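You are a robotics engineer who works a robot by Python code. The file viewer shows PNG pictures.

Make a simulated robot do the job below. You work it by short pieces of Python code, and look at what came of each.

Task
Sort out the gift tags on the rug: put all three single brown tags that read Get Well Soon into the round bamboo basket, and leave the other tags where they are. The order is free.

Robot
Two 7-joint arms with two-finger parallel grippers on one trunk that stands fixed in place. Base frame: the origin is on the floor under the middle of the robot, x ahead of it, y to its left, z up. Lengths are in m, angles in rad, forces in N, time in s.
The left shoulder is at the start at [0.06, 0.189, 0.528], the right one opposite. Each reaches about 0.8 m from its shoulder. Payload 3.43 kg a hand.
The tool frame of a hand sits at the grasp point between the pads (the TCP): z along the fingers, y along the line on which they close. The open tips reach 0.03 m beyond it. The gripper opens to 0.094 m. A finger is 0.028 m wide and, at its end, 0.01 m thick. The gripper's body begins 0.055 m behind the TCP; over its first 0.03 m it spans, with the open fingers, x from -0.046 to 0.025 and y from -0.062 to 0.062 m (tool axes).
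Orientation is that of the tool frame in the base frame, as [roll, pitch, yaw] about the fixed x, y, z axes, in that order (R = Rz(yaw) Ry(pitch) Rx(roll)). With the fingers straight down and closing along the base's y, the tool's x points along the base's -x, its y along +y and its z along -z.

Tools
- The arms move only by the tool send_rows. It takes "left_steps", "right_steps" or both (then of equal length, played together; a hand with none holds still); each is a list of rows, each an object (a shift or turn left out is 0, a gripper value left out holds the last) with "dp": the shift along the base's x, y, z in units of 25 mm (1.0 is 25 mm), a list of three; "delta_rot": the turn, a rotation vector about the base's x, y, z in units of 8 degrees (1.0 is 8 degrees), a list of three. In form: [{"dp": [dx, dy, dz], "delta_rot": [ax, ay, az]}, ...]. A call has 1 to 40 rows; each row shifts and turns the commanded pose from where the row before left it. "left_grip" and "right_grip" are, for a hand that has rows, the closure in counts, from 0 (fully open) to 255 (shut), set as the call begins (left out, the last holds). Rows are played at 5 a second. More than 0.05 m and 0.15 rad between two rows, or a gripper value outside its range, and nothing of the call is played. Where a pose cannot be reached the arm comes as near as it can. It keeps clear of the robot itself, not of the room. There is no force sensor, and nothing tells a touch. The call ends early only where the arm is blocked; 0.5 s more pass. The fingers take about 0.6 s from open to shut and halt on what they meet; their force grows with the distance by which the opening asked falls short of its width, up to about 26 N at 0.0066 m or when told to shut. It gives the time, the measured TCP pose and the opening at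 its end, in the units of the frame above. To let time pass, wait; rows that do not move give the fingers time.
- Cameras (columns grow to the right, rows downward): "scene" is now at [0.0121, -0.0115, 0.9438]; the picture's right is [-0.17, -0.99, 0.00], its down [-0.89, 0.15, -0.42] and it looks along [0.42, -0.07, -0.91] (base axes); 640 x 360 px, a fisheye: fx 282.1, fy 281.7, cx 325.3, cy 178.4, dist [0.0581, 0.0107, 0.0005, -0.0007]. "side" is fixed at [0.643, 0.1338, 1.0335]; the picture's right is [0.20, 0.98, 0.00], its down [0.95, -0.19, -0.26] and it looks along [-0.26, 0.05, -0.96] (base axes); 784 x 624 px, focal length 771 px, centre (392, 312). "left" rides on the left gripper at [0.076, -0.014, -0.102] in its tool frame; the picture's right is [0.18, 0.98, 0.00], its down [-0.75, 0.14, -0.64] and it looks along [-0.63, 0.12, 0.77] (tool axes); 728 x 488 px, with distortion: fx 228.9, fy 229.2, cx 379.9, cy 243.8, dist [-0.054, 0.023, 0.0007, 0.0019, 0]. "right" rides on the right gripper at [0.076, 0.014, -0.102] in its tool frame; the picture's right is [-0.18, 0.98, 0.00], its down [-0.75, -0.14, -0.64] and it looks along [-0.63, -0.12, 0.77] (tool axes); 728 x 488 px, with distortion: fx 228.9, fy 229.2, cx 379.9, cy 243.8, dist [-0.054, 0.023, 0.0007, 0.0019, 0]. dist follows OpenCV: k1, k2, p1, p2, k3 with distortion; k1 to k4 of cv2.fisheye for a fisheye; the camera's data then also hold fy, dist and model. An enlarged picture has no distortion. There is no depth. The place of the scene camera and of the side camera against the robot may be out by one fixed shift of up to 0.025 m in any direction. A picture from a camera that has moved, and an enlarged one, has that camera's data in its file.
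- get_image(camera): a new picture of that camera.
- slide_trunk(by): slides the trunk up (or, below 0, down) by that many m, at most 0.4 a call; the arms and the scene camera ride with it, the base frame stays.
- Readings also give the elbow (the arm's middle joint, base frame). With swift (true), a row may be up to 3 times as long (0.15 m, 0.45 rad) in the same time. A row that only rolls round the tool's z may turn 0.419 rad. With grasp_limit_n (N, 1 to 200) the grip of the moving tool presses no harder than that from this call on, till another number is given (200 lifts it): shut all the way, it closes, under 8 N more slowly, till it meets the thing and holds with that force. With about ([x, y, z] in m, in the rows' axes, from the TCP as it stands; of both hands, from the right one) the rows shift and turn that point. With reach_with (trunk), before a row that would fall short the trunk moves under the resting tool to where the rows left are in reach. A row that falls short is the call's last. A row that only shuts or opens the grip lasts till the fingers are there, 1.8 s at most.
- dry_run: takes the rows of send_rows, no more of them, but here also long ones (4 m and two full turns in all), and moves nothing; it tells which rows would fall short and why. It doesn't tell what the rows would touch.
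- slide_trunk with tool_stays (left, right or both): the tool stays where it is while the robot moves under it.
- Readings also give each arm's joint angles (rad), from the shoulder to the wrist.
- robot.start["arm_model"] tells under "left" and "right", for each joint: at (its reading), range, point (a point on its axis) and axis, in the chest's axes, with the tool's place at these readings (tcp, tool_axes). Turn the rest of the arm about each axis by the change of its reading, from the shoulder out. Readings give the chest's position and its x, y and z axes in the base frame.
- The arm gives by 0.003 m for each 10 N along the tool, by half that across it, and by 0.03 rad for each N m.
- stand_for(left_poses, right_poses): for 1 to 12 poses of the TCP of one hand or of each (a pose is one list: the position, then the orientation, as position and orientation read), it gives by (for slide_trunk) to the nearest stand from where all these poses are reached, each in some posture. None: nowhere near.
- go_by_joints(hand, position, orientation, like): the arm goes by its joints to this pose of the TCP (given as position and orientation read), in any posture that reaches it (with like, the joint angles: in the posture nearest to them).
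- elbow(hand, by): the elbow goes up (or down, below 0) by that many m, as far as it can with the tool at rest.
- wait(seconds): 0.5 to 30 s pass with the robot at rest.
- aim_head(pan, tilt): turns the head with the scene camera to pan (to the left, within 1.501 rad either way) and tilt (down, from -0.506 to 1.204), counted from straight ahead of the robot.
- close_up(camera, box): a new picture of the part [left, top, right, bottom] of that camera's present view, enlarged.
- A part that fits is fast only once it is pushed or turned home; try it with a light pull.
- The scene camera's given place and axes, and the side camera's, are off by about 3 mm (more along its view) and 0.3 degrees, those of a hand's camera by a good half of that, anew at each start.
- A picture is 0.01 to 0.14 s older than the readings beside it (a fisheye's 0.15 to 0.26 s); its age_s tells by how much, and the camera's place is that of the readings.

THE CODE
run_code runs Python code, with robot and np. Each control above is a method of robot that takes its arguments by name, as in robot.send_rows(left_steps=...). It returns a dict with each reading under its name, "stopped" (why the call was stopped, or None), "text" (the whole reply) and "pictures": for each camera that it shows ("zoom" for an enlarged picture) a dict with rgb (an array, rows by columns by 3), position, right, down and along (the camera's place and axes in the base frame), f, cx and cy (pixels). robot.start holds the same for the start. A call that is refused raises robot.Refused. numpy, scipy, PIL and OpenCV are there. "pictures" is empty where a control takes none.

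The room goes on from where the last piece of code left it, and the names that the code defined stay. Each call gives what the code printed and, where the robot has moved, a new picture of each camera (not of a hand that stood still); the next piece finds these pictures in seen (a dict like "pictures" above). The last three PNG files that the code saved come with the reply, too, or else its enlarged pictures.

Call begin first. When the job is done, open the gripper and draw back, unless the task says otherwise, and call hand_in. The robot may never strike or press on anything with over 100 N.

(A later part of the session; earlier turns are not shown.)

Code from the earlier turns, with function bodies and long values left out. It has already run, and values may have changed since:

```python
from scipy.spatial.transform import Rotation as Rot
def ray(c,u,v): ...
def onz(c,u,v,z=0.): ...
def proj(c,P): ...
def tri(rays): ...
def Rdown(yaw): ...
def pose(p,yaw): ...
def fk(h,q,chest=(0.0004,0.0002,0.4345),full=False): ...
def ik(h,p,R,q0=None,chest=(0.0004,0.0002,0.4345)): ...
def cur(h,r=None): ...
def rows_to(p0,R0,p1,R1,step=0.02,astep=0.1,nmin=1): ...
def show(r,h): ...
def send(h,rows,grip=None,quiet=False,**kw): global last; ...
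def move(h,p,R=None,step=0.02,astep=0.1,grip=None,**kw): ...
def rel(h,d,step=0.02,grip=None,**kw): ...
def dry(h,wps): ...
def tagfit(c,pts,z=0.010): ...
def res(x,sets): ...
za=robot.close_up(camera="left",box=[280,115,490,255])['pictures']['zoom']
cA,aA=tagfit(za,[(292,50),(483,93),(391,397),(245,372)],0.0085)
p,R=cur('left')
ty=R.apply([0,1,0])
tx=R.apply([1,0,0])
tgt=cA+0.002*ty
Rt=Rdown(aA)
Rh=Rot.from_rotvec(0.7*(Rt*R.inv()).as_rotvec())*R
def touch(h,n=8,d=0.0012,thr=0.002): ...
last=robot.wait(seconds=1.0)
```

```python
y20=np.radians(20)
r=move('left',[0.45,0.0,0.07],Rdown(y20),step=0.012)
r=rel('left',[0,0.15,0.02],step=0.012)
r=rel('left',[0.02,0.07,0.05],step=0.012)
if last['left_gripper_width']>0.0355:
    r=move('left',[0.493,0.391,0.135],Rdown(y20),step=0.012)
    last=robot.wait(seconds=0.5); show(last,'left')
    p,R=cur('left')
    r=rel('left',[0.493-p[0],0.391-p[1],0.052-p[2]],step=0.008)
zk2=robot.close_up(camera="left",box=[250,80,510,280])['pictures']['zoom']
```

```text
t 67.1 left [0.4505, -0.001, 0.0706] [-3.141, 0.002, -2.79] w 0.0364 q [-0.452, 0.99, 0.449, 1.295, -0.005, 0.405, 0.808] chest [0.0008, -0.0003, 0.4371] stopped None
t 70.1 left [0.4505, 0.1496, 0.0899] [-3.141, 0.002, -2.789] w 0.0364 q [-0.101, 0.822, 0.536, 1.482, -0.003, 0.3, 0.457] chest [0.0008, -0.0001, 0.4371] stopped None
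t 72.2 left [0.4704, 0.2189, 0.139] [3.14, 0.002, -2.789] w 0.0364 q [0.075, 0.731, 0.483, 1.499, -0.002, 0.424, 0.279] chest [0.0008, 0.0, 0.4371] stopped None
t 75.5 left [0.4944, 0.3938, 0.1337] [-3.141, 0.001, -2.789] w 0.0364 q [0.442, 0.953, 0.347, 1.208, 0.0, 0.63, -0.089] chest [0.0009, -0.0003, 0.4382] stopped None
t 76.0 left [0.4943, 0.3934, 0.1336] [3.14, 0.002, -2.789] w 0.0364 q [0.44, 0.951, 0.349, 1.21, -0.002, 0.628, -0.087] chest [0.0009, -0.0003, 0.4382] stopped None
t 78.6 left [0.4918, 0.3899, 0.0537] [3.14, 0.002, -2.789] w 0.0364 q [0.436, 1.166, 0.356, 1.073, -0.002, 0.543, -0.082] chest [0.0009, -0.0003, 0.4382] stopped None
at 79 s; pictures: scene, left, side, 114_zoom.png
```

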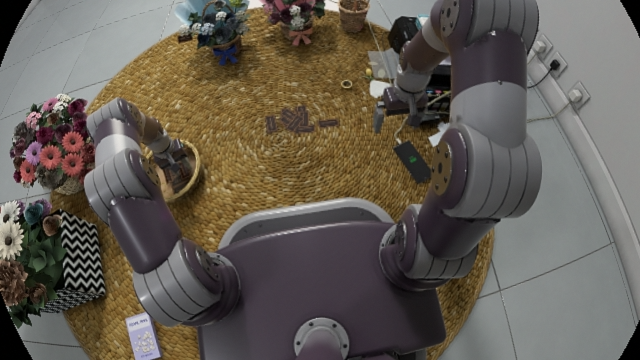

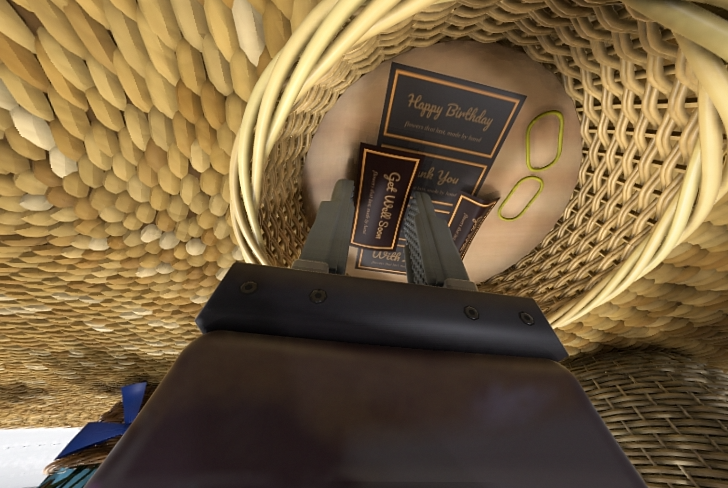

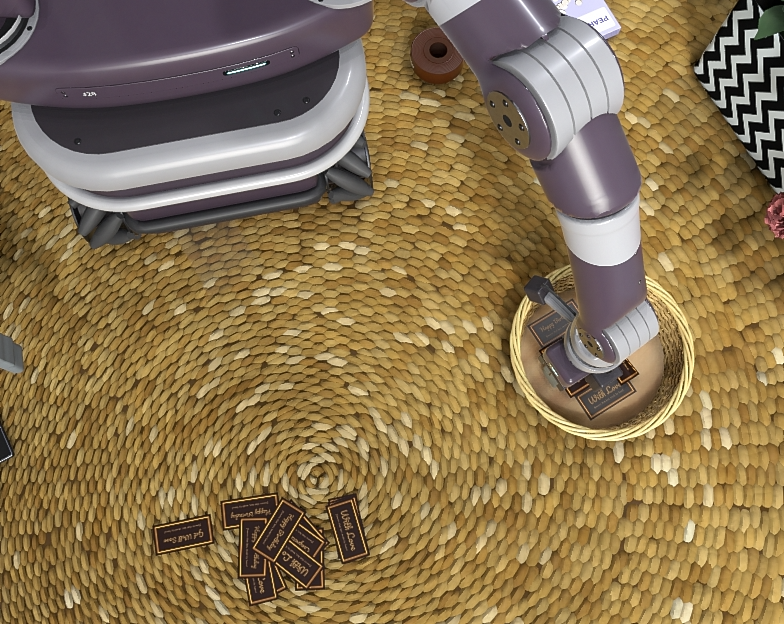

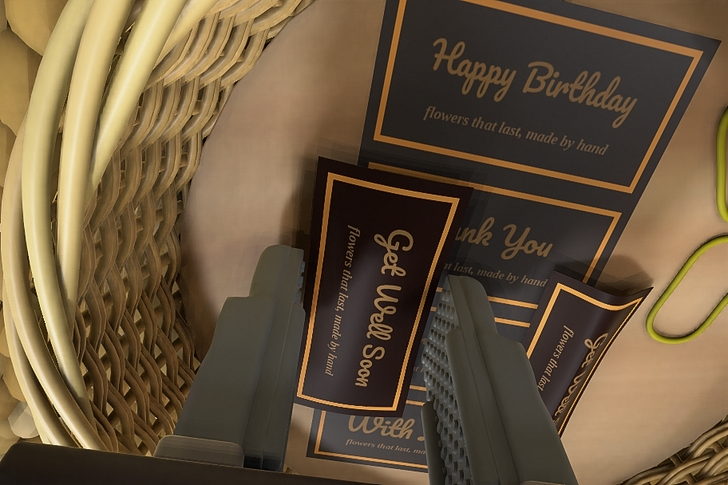

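```python
r=rel('left',[0,0,-0.008],step=0.003)
for g in (148,128):
    r=send('left',[{}]*3,grip=g,quiet=True)
show(last,'left')
zk3=robot.close_up(camera="left",box=[250,80,510,280])['pictures']['zoom']
r=rel('left',[0,0,0.02],step=0.005)
r=rel('left',[0,0,0.11],step=0.015)
r=rel('left',[-0.04,-0.12,0.04],step=0.02)
```

```text
t 79.5 left [0.4928, 0.3904, 0.046] [3.14, 0.001, -2.789] w 0.0364 q [0.435, 1.192, 0.354, 1.054, -0.002, 0.541, -0.08] chest [0.0009, -0.0003, 0.4382] stopped None
t 81.3 left [0.4924, 0.3907, 0.0465] [3.14, -0.003, -2.787] w 0.0464 q [0.436, 1.19, 0.353, 1.054, -0.002, 0.543, -0.082] chest [0.0009, -0.0003, 0.4382] stopped None
t 82.4 left [0.4918, 0.3913, 0.0653] [3.14, -0.001, -2.787] w 0.0464 q [0.436, 1.129, 0.36, 1.098, -0.002, 0.553, -0.082] chest [0.0009, -0.0003, 0.4382] stopped None
t 84.5 left [0.4954, 0.3911, 0.1764] [3.14, -0.001, -2.787] w 0.0464 q [0.435, 0.848, 0.342, 1.258, -0.002, 0.691, -0.08] chest [0.0009, -0.0003, 0.4382] stopped None
t 86.3 left [0.4545, 0.2682, 0.2145] [3.138, -0.001, -2.787] w 0.0464 q [0.199, 0.52, 0.464, 1.607, -0.005, 0.548, 0.159] chest [0.0008, -0.0005, 0.4382] stopped None
at 86 s; pictures: scene, left, side, 119_zoom.png
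```

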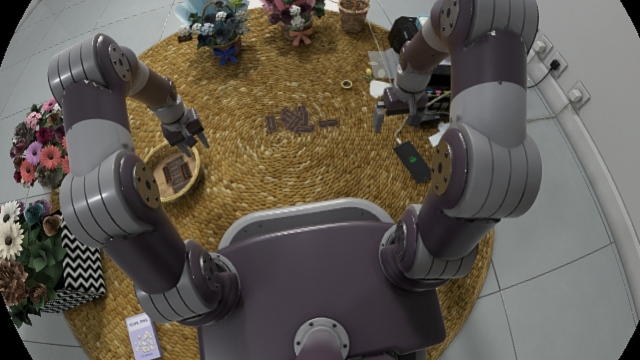

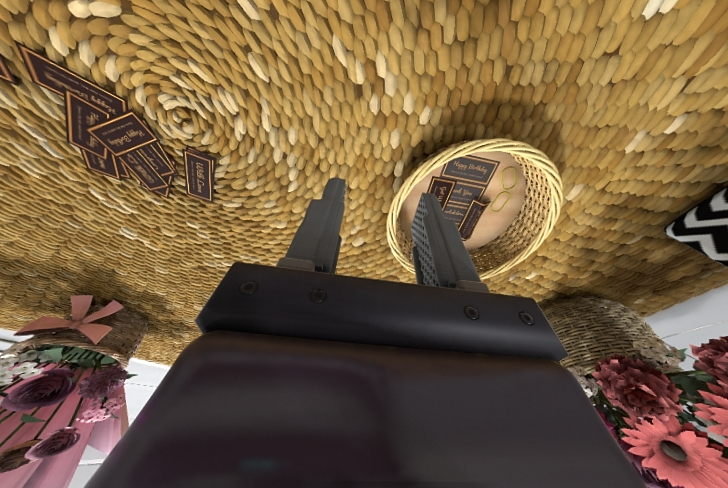

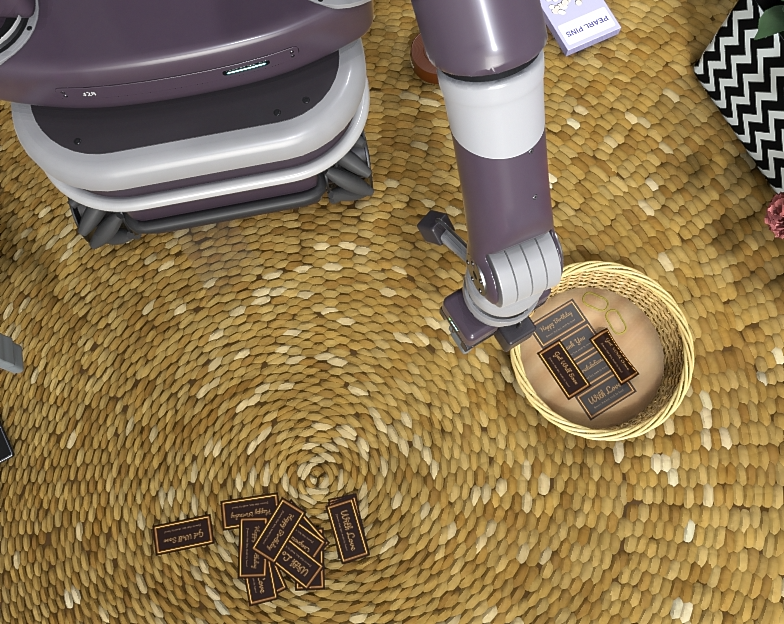

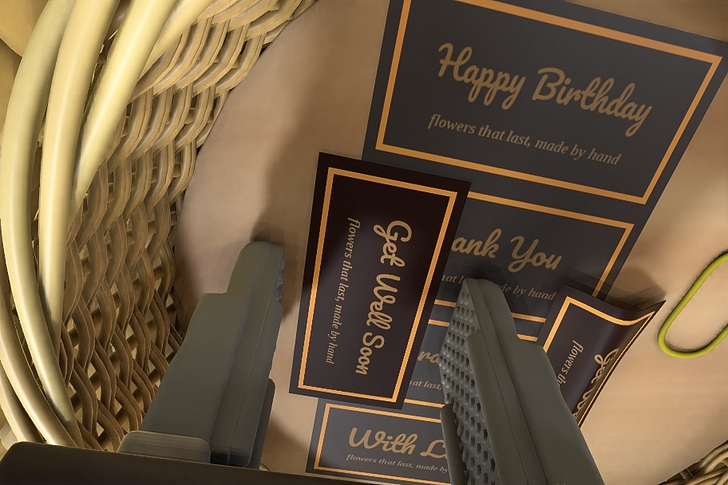

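```python
last=robot.slide_trunk(by=-0.003); show(last,'right')
yC=np.radians(-90)
r=move('right',[0.46,-0.15,0.20],Rdown(np.radians(-30)),step=0.02,grip=115)
r=move('right',[0.598,-0.130,0.13],Rdown(yC),step=0.02)
last=robot.wait(seconds=0.5); show(last,'right')
p,R=cur('right')
r=rel('right',[0.598-p[0],-0.130-p[1],0.063-p[2]],step=0.01)
last=robot.wait(seconds=0.5); show(last,'right')
zc=robot.close_up(camera="right",box=[270,115,480,255])['pictures']['zoom']
```

```text
t 86.7 right [0.4011, -0.2706, 0.2601] [3.14, -0.004, -3.141] w 0.0937 q [0.234, 0.232, 0.578, 1.766, -0.002, 0.565, -0.234] chest [0.0008, -0.0005, 0.4382] stopped None
t 88.9 right [0.4588, -0.1492, 0.201] [-3.137, 0.002, 2.618] w 0.0515 q [-0.101, 0.503, 0.567, 1.534, -0.01, 0.538, 0.634] chest [0.0009, -0.0004, 0.4382] stopped None
t 91.5 right [0.5969, -0.1306, 0.1287] [-3.139, 0.001, 1.568] w 0.0515 q [-0.106, 1.203, 0.244, 0.81, 0.0, 0.885, 1.681] chest [0.0011, -0.0003, 0.4382] stopped None
t 92.0 right [0.597, -0.1304, 0.1288] [3.137, 0.001, 1.571] w 0.0515 q [-0.108, 1.196, 0.25, 0.815, -0.003, 0.876, 1.681] chest [0.0011, -0.0003, 0.4382] stopped None
t 93.7 right [0.5993, -0.1307, 0.0627] [3.139, 0.001, 1.571] w 0.0515 q [-0.108, 1.421, 0.197, 0.663, -0.003, 0.857, 1.681] chest [0.0012, -0.0003, 0.4382] stopped None
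t 94.2 right [0.5991, -0.1307, 0.0627] [3.137, 0.001, 1.571] w 0.0515 q [-0.108, 1.417, 0.199, 0.665, -0.003, 0.855, 1.681] chest [0.0011, -0.0003, 0.4382] stopped None
at 94 s; pictures: scene, right, side, 130_zoom.png
```

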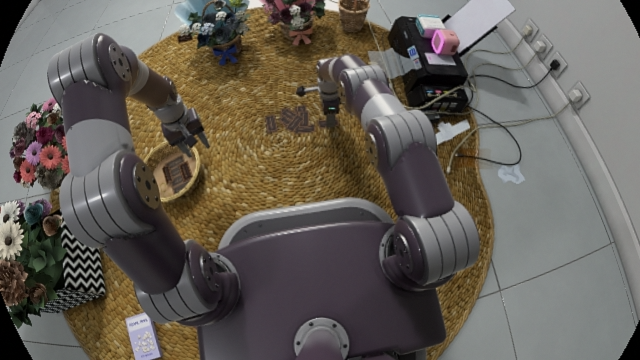

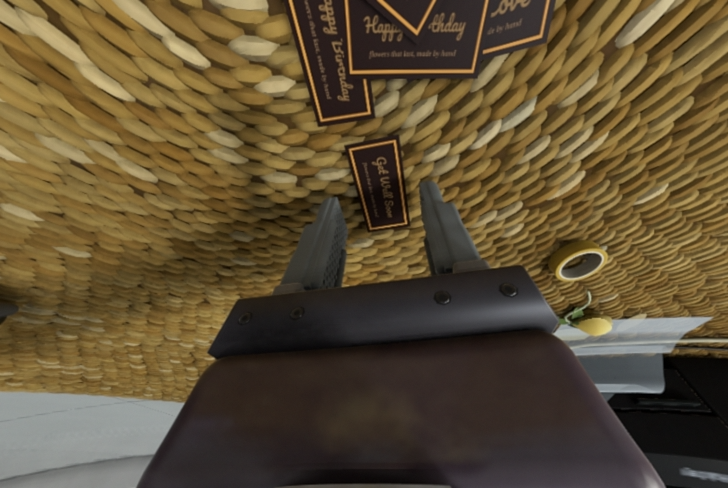

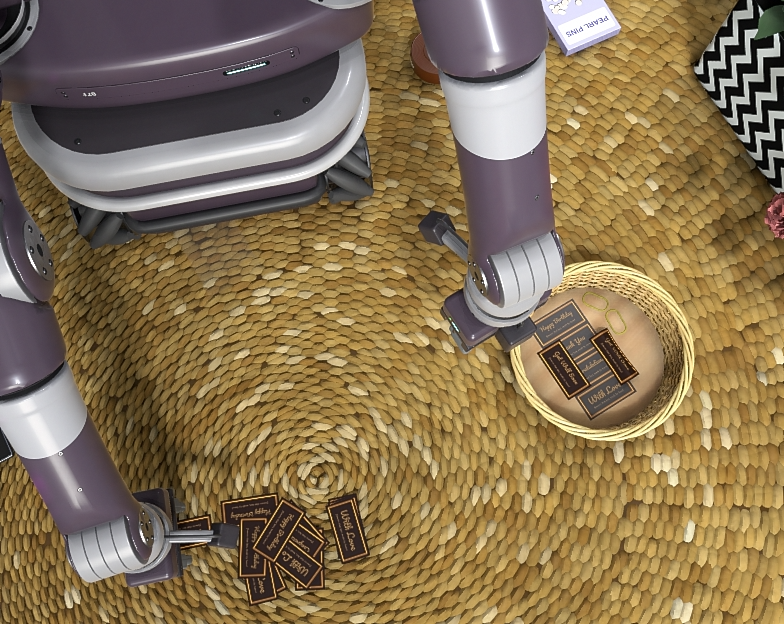

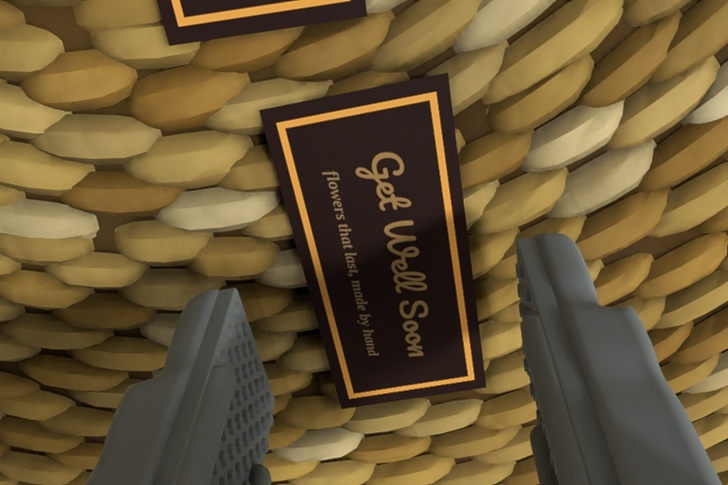

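```python
cC,aC=tagfit(zc,[(259,110),(447,73),(486,387),(341,409)],0.0085)
p,R=cur('right')
ty=R.apply([0,1,0]);tx=R.apply([1,0,0])
print('in tool', (cC-p)@tx,(cC-p)@ty)
ft=[]
for uv in [(236,289),(517,238)]:
    o,d=ray(zc,*uv);o=R.inv().apply(o-p);d=R.inv().apply(d)
    ft.append(o+d*(0.026-o[2])/d[2]);print(ft[-1].round(4))
off=-(ft[0][1]+ft[1][1])/2
tgt=cC+off*ty; tgt[2]=0.044
print(tgt)
print(dry('right',[(tgt-[0,0,0.010],R)]))
```

```text
centre [ 0.5995 -0.1327  0.0085] sides [0.0363 0.0732 0.0366 0.0733] ang -90.1
in tool -0.0019388563556340724 0.0001918281094906593
[ 0.0127 -0.0252  0.026 ]
[0.0132 0.0262 0.026 ]
[ 0.59906368 -0.13269307  0.044     ]
every row is in reach
at 94 s; pictures: scene, side
```

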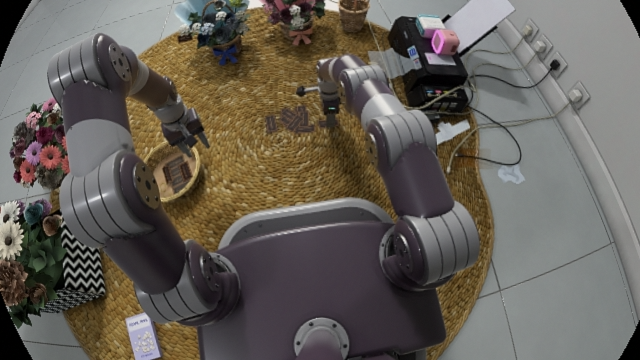

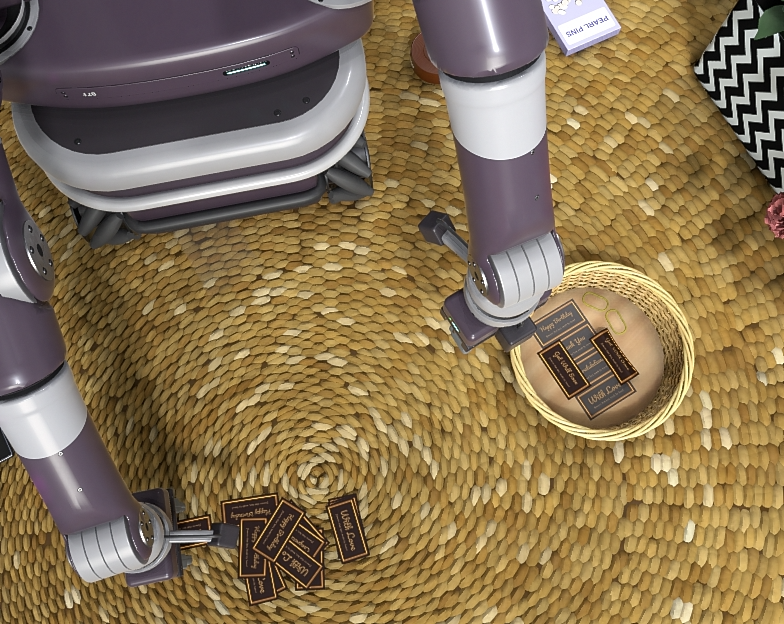

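```python
r=move('right',tgt,step=0.005)
last=robot.wait(seconds=0.5); show(last,'right')
touch('right',n=8)
zz=robot.close_up(camera="right",box=[270,125,480,265])['pictures']['zoom']
```

```text
t 95.5 right [0.5995, -0.1316, 0.0444] [3.139, 0.001, 1.571] w 0.0515 q [-0.106, 1.492, 0.173, 0.613, -0.003, 0.86, 1.679] chest [0.0011, -0.0003, 0.4382] stopped None
t 96.0 right [0.5992, -0.1315, 0.0445] [3.139, 0.001, 1.571] w 0.0515 q [-0.106, 1.489, 0.176, 0.616, -0.003, 0.857, 1.679] chest [0.0011, -0.0003, 0.4382] stopped None
1 [ 0.598  -0.1329  0.0424] [3.139, 0.001, 1.571] lag -0.0009 fkz 0.0346
2 [ 0.5992 -0.1323  0.0431] [3.137, 0.001, 1.571] lag 0.001 fkz 0.0334
3 [ 0.5988 -0.1326  0.0409] [3.139, 0.001, 1.571] lag 0.0 fkz 0.0326
4 [ 0.5989 -0.1329  0.039 ] [3.139, 0.001, 1.571] lag -0.0007 fkz 0.0306
5 [ 0.5991 -0.1309  0.0373] [3.137, 0.001, 1.571] lag -0.0012 fkz 0.0297
6 [ 0.5992 -0.131   0.0372] [3.141, 0.001, 1.572] lag -0.0001 fkz 0.0296
7 [ 0.5993 -0.131   0.0372] [3.141, 0.001, 1.572] lag 0.0011 fkz 0.0287
8 [ 0.5993 -0.131   0.0372] [3.141, 0.001, 1.572] lag 0.0023 fkz 0.0281
at 100 s; pictures: scene, right, side, 144_zoom.png
```

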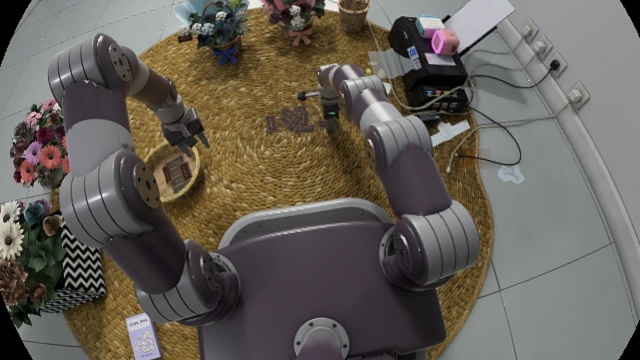

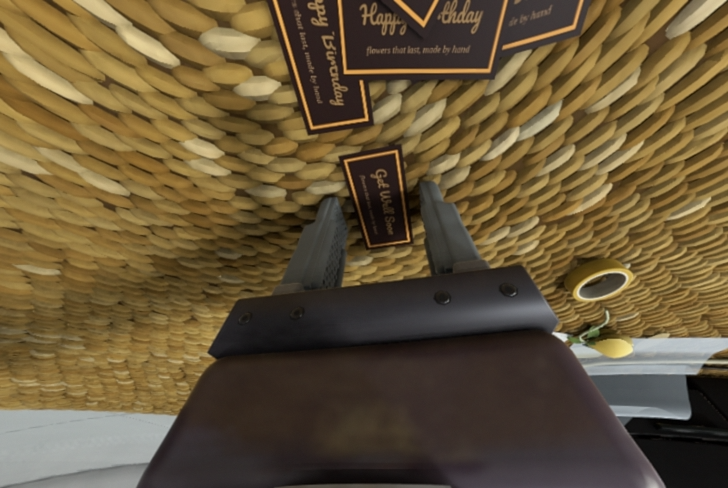

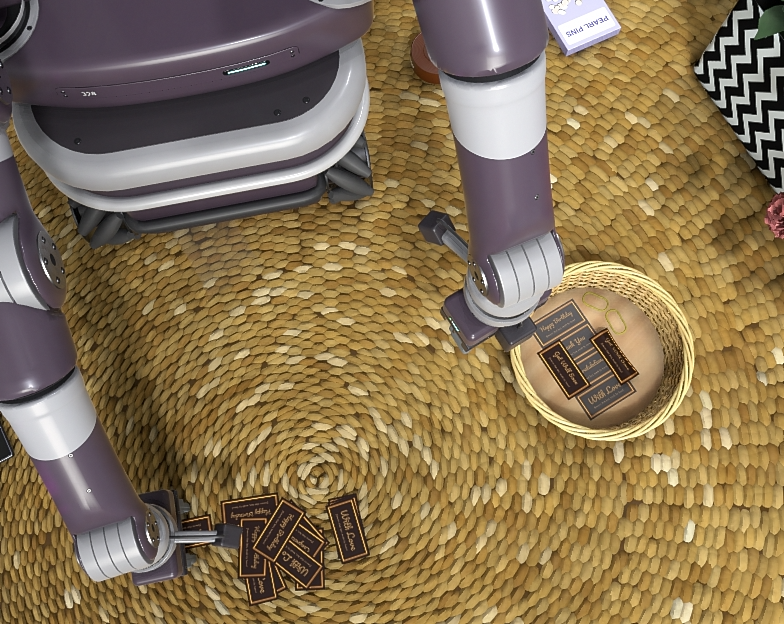

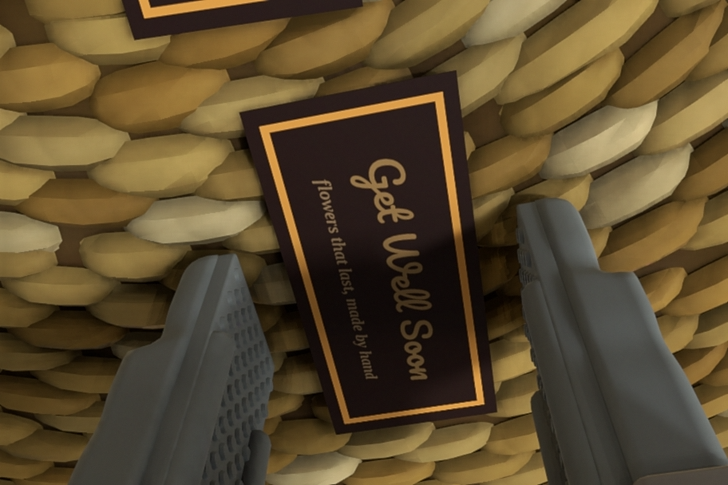

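```python
r=rel('right',[0,0,0.0004],quiet=True)
r=send('right',[{}]*4,grip=145,grasp_limit_n=9)
r=send('right',[{}]*5,grip=160)
zz=robot.close_up(camera="right",box=[270,125,480,265])['pictures']['zoom']
r=rel('right',[0,0,0.008],step=0.002)
r=rel('right',[0,0,0.018],step=0.005)
last=robot.wait(seconds=0.5); show(last,'right')
zz=robot.close_up(camera="right",box=[270,125,480,265])['pictures']['zoom']
```

```text
t 102.2 right [0.5996, -0.131, 0.0372] [3.141, 0.001, 1.572] w 0.0426 q [-0.105, 1.534, 0.15, 0.579, 0.0, 0.876, 1.676] chest [0.0007, -0.0002, 0.4383] stopped None
t 103.6 right [0.5996, -0.1309, 0.0372] [3.141, 0.001, 1.572] w 0.0361 q [-0.105, 1.534, 0.15, 0.579, 0.0, 0.876, 1.676] chest [0.0008, -0.0002, 0.4383] stopped None
t 104.7 right [0.5997, -0.1327, 0.0432] [3.141, 0.001, 1.572] w 0.036 q [-0.105, 1.504, 0.162, 0.602, 0.0, 0.869, 1.676] chest [0.0011, -0.0003, 0.4382] stopped None
t 105.8 right [0.6006, -0.1318, 0.0604] [3.141, 0.001, 1.572] w 0.036 q [-0.106, 1.435, 0.187, 0.651, 0.0, 0.867, 1.679] chest [0.0011, -0.0003, 0.4382] stopped None
t 106.3 right [0.599, -0.1306, 0.0608] [-3.141, 0.001, 1.572] w 0.036 q [-0.106, 1.433, 0.188, 0.653, 0.0, 0.866, 1.679] chest [0.0011, -0.0003, 0.4382] stopped None
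at 106 s; pictures: scene, right, side, 149_zoom.png, 153_zoom.png
```

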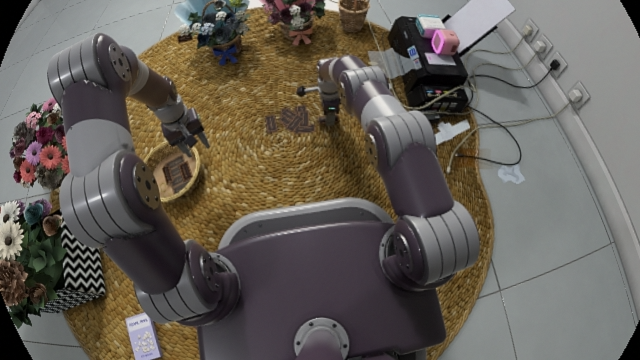

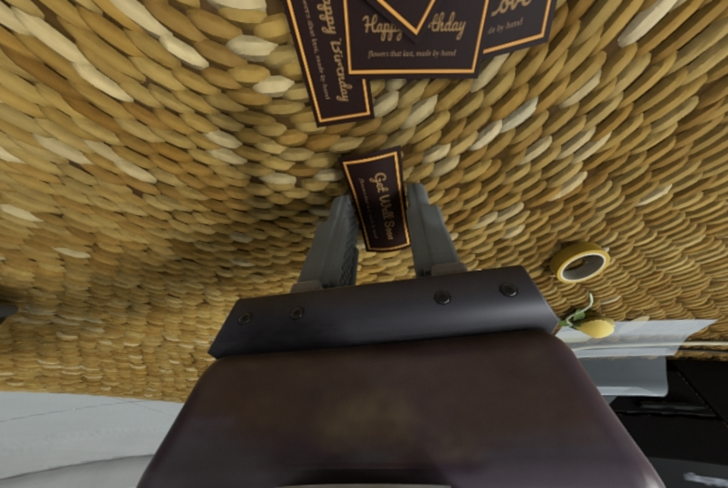

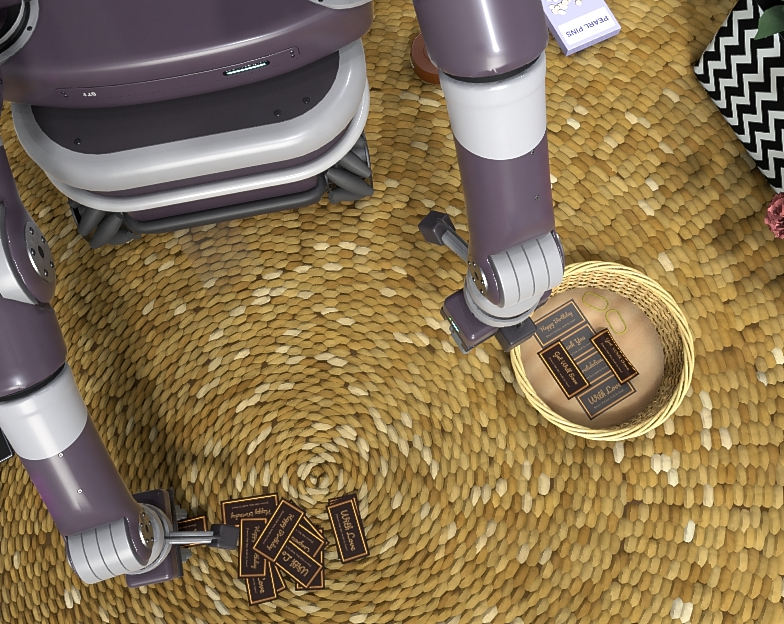

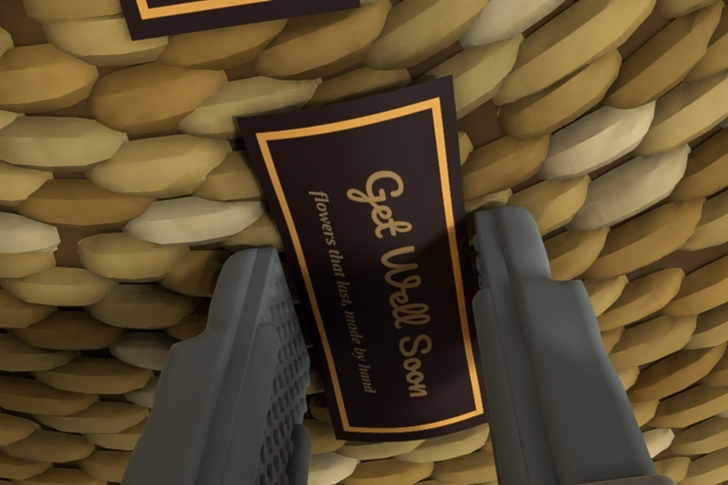

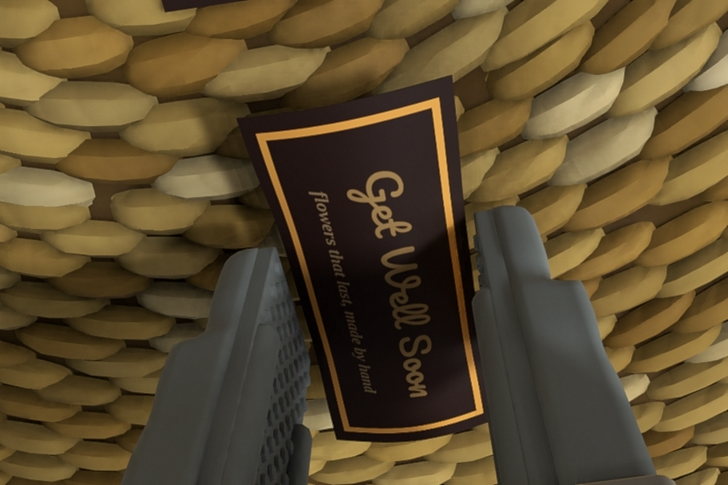

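```python
r=move('right',[0.50,-0.12,0.065],Rdown(np.radians(-60)),step=0.012,astep=0.06)
r=move('right',[0.465,-0.02,0.062],Rdown(0),step=0.012,astep=0.06)
last=robot.wait(seconds=0.5); show(last,'right')
p,R=cur('right')
r=rel('right',[0,0,0.0405-p[2]],step=0.004)
zz=robot.close_up(camera="right",box=[270,125,480,265])['pictures']['zoom']
for g in (148,120):
    r=send('right',[{}]*3,grip=g,quiet=True)
r=rel('right',[0,0,0.02],step=0.005)
zz=robot.close_up(camera="right",box=[270,115,480,255])['pictures']['zoom']
r=rel('right',[0,0,0.10],step=0.02)
r=move('right',[0.40,-0.27,0.26],Rdown(0),step=0.025,grip=0)
```

```text
t 108.7 right [0.5005, -0.1206, 0.0668] [3.136, 0.004, 2.092] w 0.0358 q [-0.154, 0.979, 0.546, 1.155, 0.0, 0.454, 1.203] chest [0.001, -0.0003, 0.4382] stopped None
t 112.7 right [0.4633, -0.0212, 0.0607] [-3.137, 0.0, 3.139] w 0.0358 q [-0.398, 0.981, 0.557, 1.164, -0.01, 0.438, 0.408] chest [0.001, -0.0002, 0.4382] stopped None
t 113.2 right [0.4632, -0.0213, 0.0607] [-3.137, 0.0, 3.139] w 0.0358 q [-0.398, 0.979, 0.557, 1.166, -0.009, 0.438, 0.407] chest [0.001, -0.0002, 0.4382] stopped None
t 114.8 right [0.4652, -0.021, 0.0396] [-3.137, 0.0, 3.139] w 0.0358 q [-0.396, 1.047, 0.55, 1.119, -0.009, 0.426, 0.407] chest [0.001, -0.0002, 0.4382] stopped None
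t 117.6 right [0.4647, -0.0206, 0.0592] [-3.136, -0.001, -3.133] w 0.0497 q [-0.396, 0.983, 0.559, 1.164, -0.009, 0.438, 0.398] chest [0.001, -0.0002, 0.4382] stopped None
t 119.1 right [0.464, -0.0191, 0.1572] [-3.136, -0.001, -3.133] w 0.0497 q [-0.4, 0.71, 0.541, 1.333, -0.007, 0.557, 0.4] chest [0.001, -0.0002, 0.4382] stopped None
t 122.1 right [0.4012, -0.2725, 0.2624] [3.137, 0.0, 3.135] w 0.0941 q [0.243, 0.223, 0.585, 1.752, 0.009, 0.579, -0.244] chest [0.0008, -0.0005, 0.4382] stopped None
at 122 s; pictures: scene, right, side, 159_zoom.png, 163_zoom.png
```

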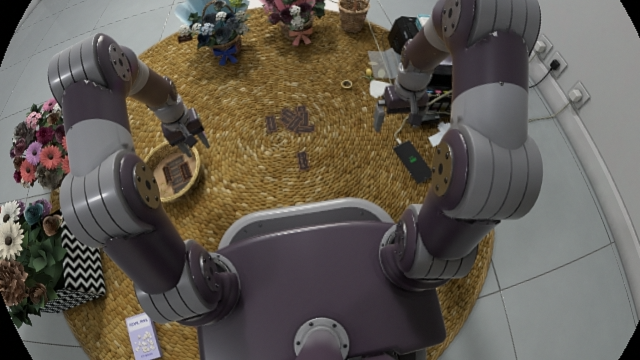

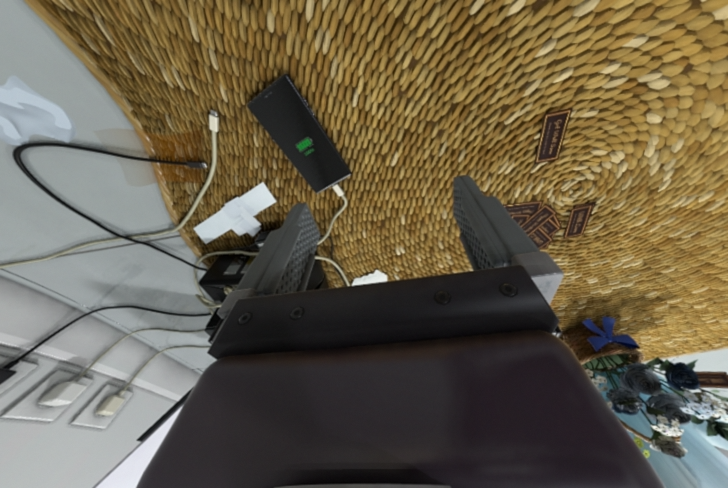

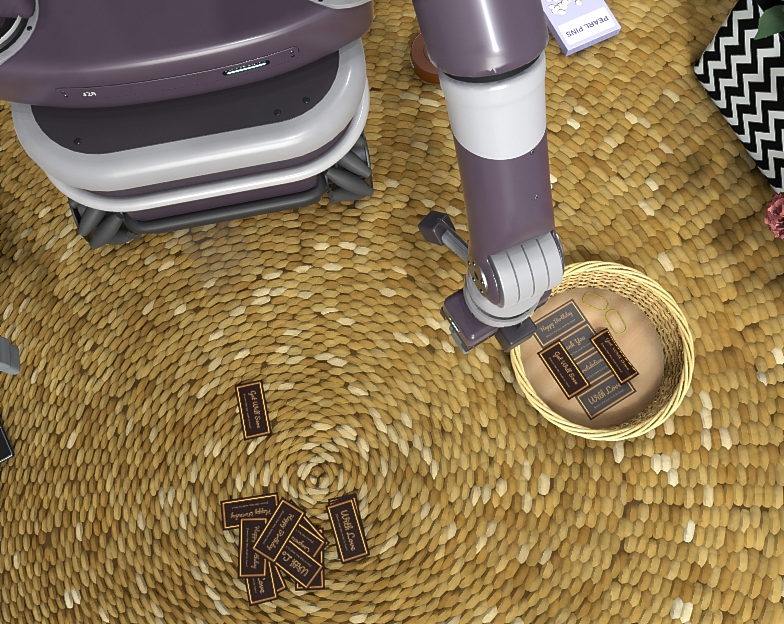

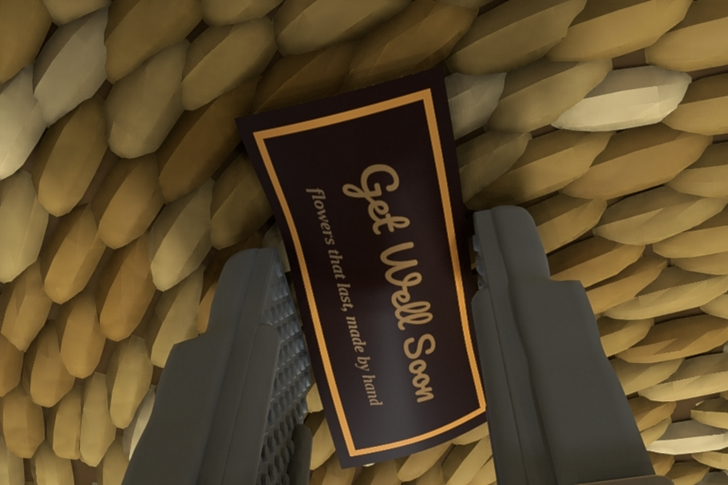

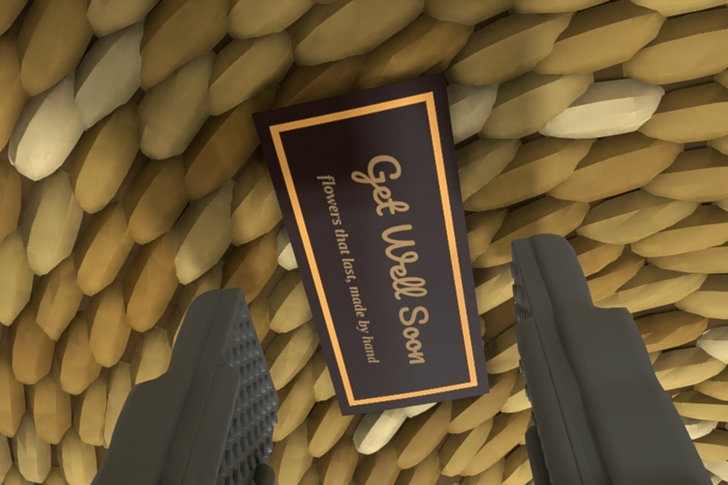

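```python
cC,aC=tagfit(zz,[(252,113),(446,74),(490,393),(342,415)],0.007)
r=move('left',[cC[0],cC[1],0.13],Rdown(aC),step=0.02,grip=115)
last=robot.wait(seconds=0.5); show(last,'left')
p,R=cur('left')
r=rel('left',[cC[0]-p[0],cC[1]-p[1],0.062-p[2]],step=0.01)
last=robot.wait(seconds=0.5); show(last,'left')
za=robot.close_up(camera="left",box=[280,115,490,255])['pictures']['zoom']
```

```text
centre [ 0.4646 -0.0214  0.007 ] sides [0.0373 0.0741 0.0371 0.0741] ang 1.1
t 125.7 left [0.4629, -0.0231, 0.131] [3.139, -0.001, -3.127] w 0.0515 q [-0.483, 0.873, 0.426, 1.293, -0.003, 0.552, 0.501] chest [0.0005, -0.0004, 0.4363] stopped None
t 126.2 left [0.4628, -0.0226, 0.1311] [-3.142, 0.0, -3.128] w 0.0515 q [-0.482, 0.869, 0.428, 1.297, 0.0, 0.548, 0.497] chest [0.0005, -0.0004, 0.4363] stopped None
t 128.1 left [0.4651, -0.0214, 0.0603] [-3.142, -0.002, -3.128] w 0.0515 q [-0.478, 1.068, 0.429, 1.161, 0.0, 0.482, 0.494] chest [0.0005, -0.0004, 0.4363] stopped None
t 128.6 left [0.4651, -0.0214, 0.0605] [-3.142, 0.0, -3.128] w 0.0515 q [-0.478, 1.068, 0.429, 1.162, 0.0, 0.48, 0.494] chest [0.0005, -0.0004, 0.4363] stopped None
at 129 s; pictures: scene, left, side, 171_zoom.png
```

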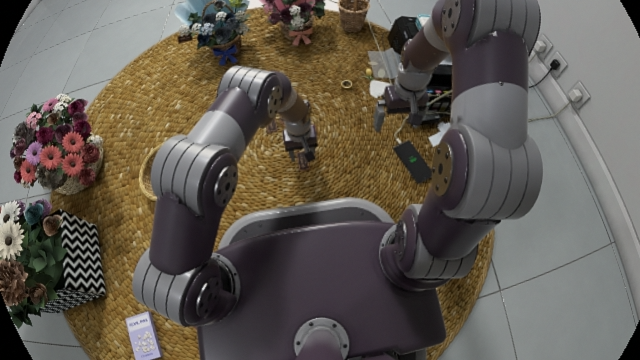

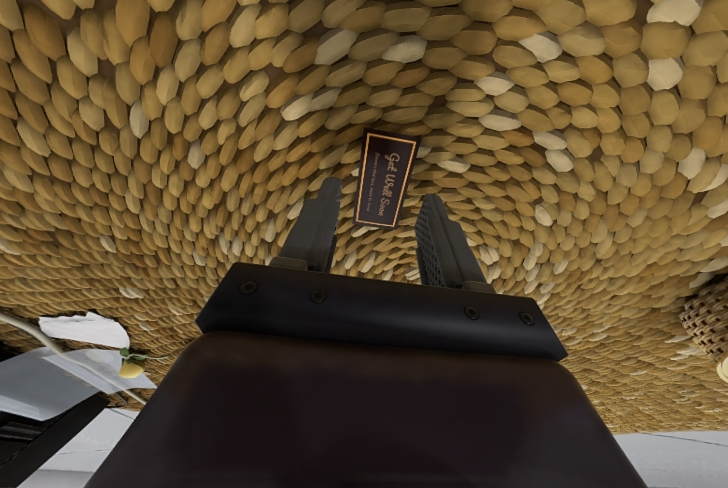

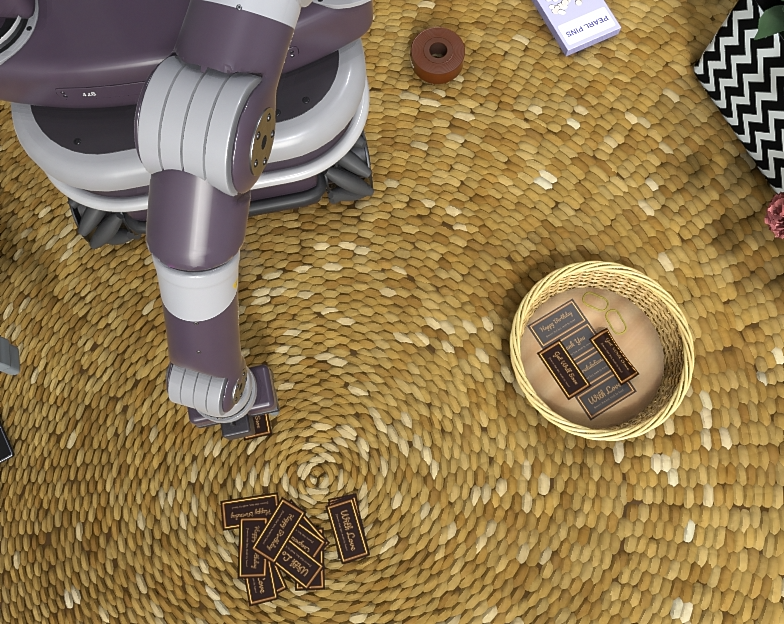

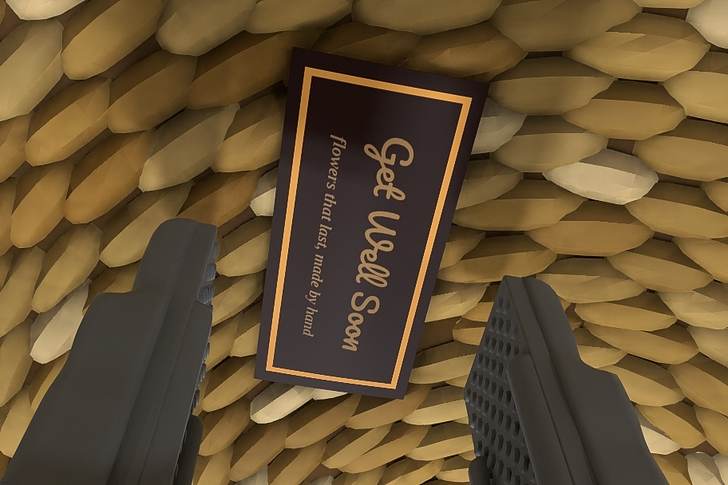

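```python
cA,aA=tagfit(za,[(293,46),(491,84),(405,399),(253,378)],0.007)
p,R=cur('left')
ty=R.apply([0,1,0]);tx=R.apply([1,0,0])
print('in tool', (cA-p)@tx,(cA-p)@ty)
tgt=cA+0.0005*ty; tgt[2]=0.044
Rt=Rdown(aA)
Rh=Rot.from_rotvec(0.8*(Rt*R.inv()).as_rotvec())*R
r=move('left',tgt,Rh,step=0.005)
last=robot.wait(seconds=0.5); show(last,'left')
touch('left',n=8,thr=0.0018)
zz=robot.close_up(camera="left",box=[280,125,490,265])['pictures']['zoom']
```

```text
centre [ 0.4624 -0.0209  0.007 ] sides [0.0379 0.0752 0.0382 0.0755] ang 1.5
in tool 0.0026806391963580837 0.0005219159813646465
t 129.7 left [0.4631, -0.0183, 0.0458] [-3.141, -0.001, -3.118] w 0.0515 q [-0.475, 1.108, 0.435, 1.14, -0.002, 0.459, 0.499] chest [0.0005, -0.0004, 0.4363] stopped None
t 130.2 left [0.4631, -0.0183, 0.0459] [-3.141, -0.001, -3.118] w 0.0515 q [-0.475, 1.107, 0.436, 1.14, -0.002, 0.459, 0.499] chest [0.0005, -0.0004, 0.4363] stopped None
1 [ 0.4625 -0.0172  0.0432] [-3.141, -0.001, -3.118] lag -0.0015 fkz 0.0345
2 [ 0.4636 -0.0189  0.042 ] [-3.141, -0.001, -3.118] lag -0.0015 fkz 0.0324
3 [ 0.4636 -0.0189  0.0404] [-3.141, -0.001, -3.118] lag -0.0019 fkz 0.0313
4 [ 0.4618 -0.0181  0.0384] [-3.141, -0.001, -3.118] lag -0.0027 fkz 0.0299
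5 [ 0.4619 -0.0182  0.0385] [-3.141, 0.001, -3.118] lag -0.0014 fkz 0.0307
6 [ 0.4638 -0.0178  0.0376] [-3.14, 0.001, -3.118] lag -0.0011 fkz 0.0298
7 [ 0.4636 -0.0177  0.0376] [-3.14, 0.001, -3.118] lag 0.0001 fkz 0.0289
8 [ 0.4636 -0.0177  0.0376] [-3.14, 0.001, -3.118] lag 0.0013 fkz 0.0283
at 134 s; pictures: scene, left, side, 183_zoom.png
```

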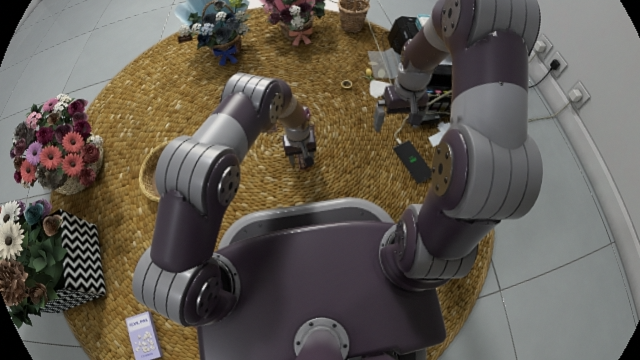

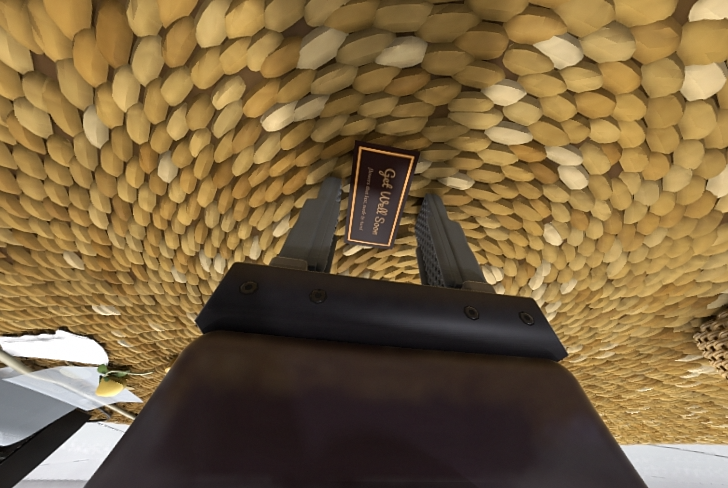

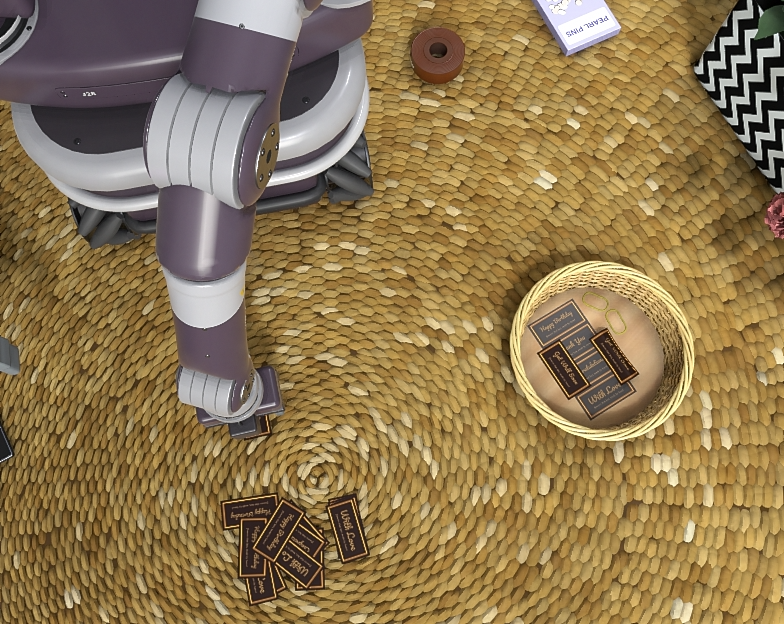

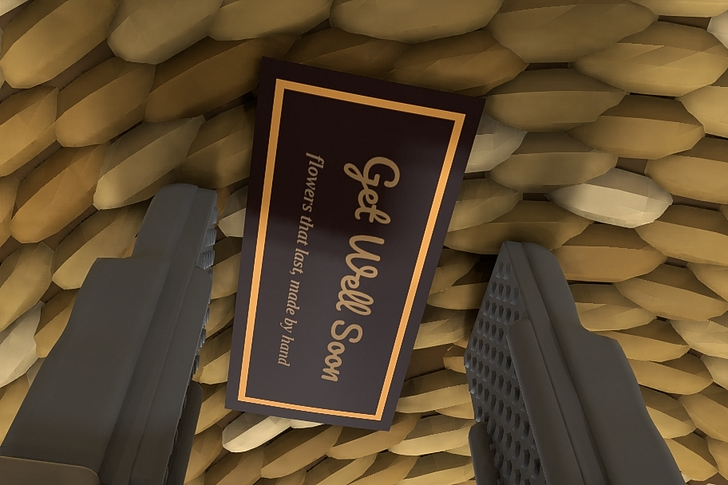

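```python
r=rel('left',[0,0,0.0006],quiet=True)
r=send('left',[{}]*4,grip=145,grasp_limit_n=9)
r=send('left',[{}]*5,grip=160)
r=rel('left',[0,0,0.008],step=0.002)
r=rel('left',[0,0,0.018],step=0.005)
last=robot.wait(seconds=0.5); show(last,'left')
zz=robot.close_up(camera="left",box=[280,125,490,265])['pictures']['zoom']
```

```text
t 135.9 left [0.4643, -0.018, 0.0376] [-3.14, 0.001, -3.118] w 0.0419 q [-0.473, 1.131, 0.433, 1.122, 0.0, 0.456, 0.496] chest [0.0002, -0.0004, 0.4364] stopped None
t 137.3 left [0.4642, -0.0177, 0.0376] [-3.14, 0.001, -3.118] w 0.0364 q [-0.473, 1.129, 0.433, 1.122, 0.0, 0.454, 0.496] chest [0.0002, -0.0004, 0.4364] stopped None
t 138.4 left [0.4623, -0.0174, 0.0431] [-3.14, 0.001, -3.118] w 0.0362 q [-0.473, 1.107, 0.438, 1.14, 0.0, 0.454, 0.497] chest [0.0004, -0.0004, 0.4363] stopped None
t 139.5 left [0.4629, -0.0189, 0.062] [-3.14, 0.001, -3.118] w 0.0362 q [-0.476, 1.058, 0.442, 1.173, 0.0, 0.468, 0.499] chest [0.0005, -0.0004, 0.4363] stopped None
t 140.0 left [0.4628, -0.0189, 0.0617] [-3.14, 0.001, -3.118] w 0.0362 q [-0.476, 1.059, 0.44, 1.173, 0.0, 0.468, 0.499] chest [0.0005, -0.0004, 0.4363] stopped None
at 140 s; pictures: scene, left, side, 191_zoom.png
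```

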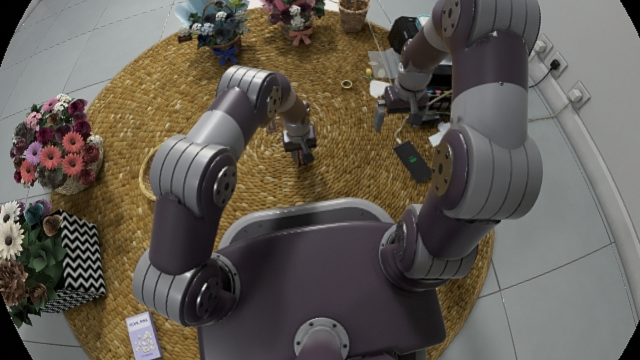

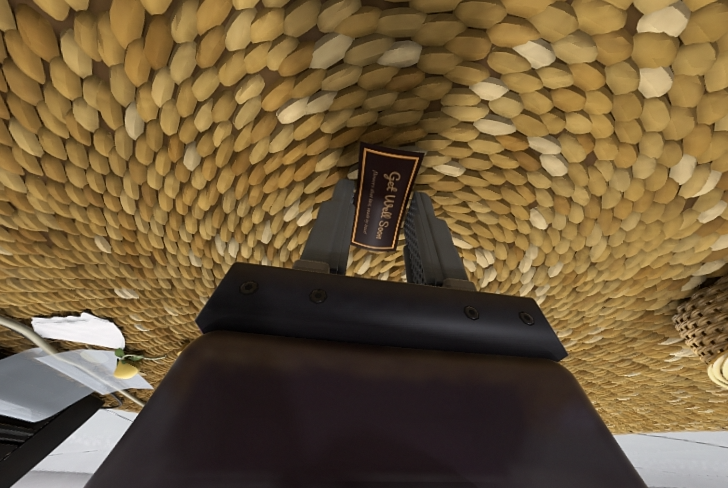

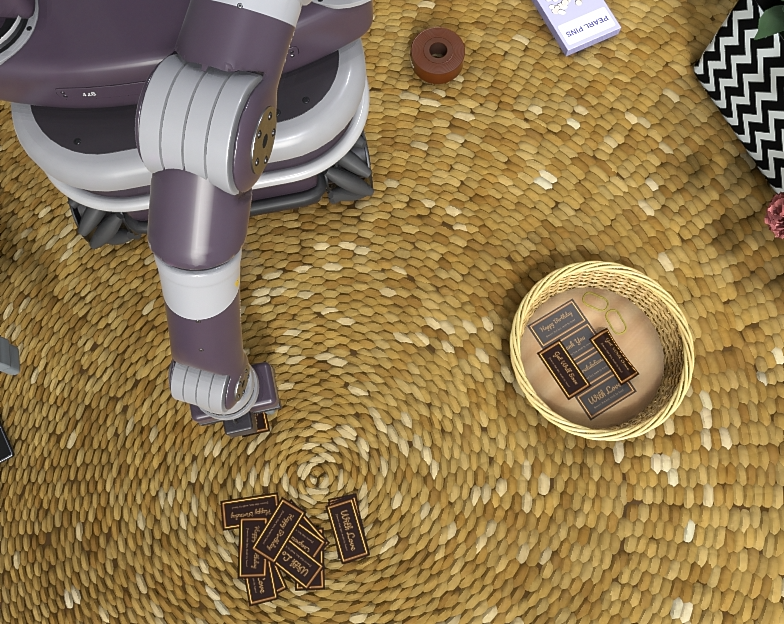

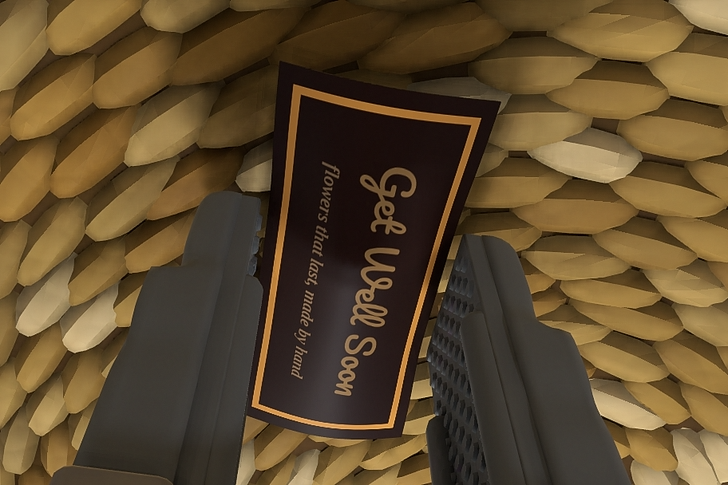

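```python
r=move('left',[0.45,0.15,0.085],Rdown(y20),step=0.012)
r=rel('left',[0.0,0.07,0.05],step=0.012)
if last['left_gripper_width']>0.0353:
    r=move('left',[0.450,0.407,0.135],Rdown(y20),step=0.012)
    last=robot.wait(seconds=0.5); show(last,'left')
    p,R=cur('left')
    r=rel('left',[0.450-p[0],0.407-p[1],0.053-p[2]],step=0.008)
zk2=robot.close_up(camera="left",box=[250,80,510,280])['pictures']['zoom']
```

```text
t 143.4 left [0.4504, 0.1498, 0.0855] [3.135, 0.003, -2.793] w 0.0362 q [-0.105, 0.833, 0.552, 1.463, -0.023, 0.295, 0.476] chest [0.0022, 0.0004, 0.4376] stopped None
t 145.5 left [0.4486, 0.2204, 0.1342] [3.135, 0.003, -2.793] w 0.0362 q [0.08, 0.689, 0.538, 1.559, -0.019, 0.356, 0.286] chest [0.0022, 0.0005, 0.4376] stopped None
t 149.0 left [0.4498, 0.4091, 0.1338] [-3.14, -0.002, -2.794] w 0.0362 q [0.515, 0.852, 0.426, 1.332, 0.002, 0.534, -0.169] chest [0.0021, 0.0008, 0.4376] stopped None
t 149.5 left [0.4497, 0.4087, 0.1338] [-3.141, -0.002, -2.794] w 0.0362 q [0.513, 0.85, 0.428, 1.333, 0.0, 0.532, -0.166] chest [0.0021, 0.0008, 0.4376] stopped None
t 152.2 left [0.4519, 0.4078, 0.0548] [-3.137, 0.001, -2.795] w 0.0362 q [0.511, 1.072, 0.436, 1.185, 0.012, 0.447, -0.175] chest [0.0022, 0.0008, 0.4376] stopped None
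at 152 s; pictures: scene, left, side, 198_zoom.png
```

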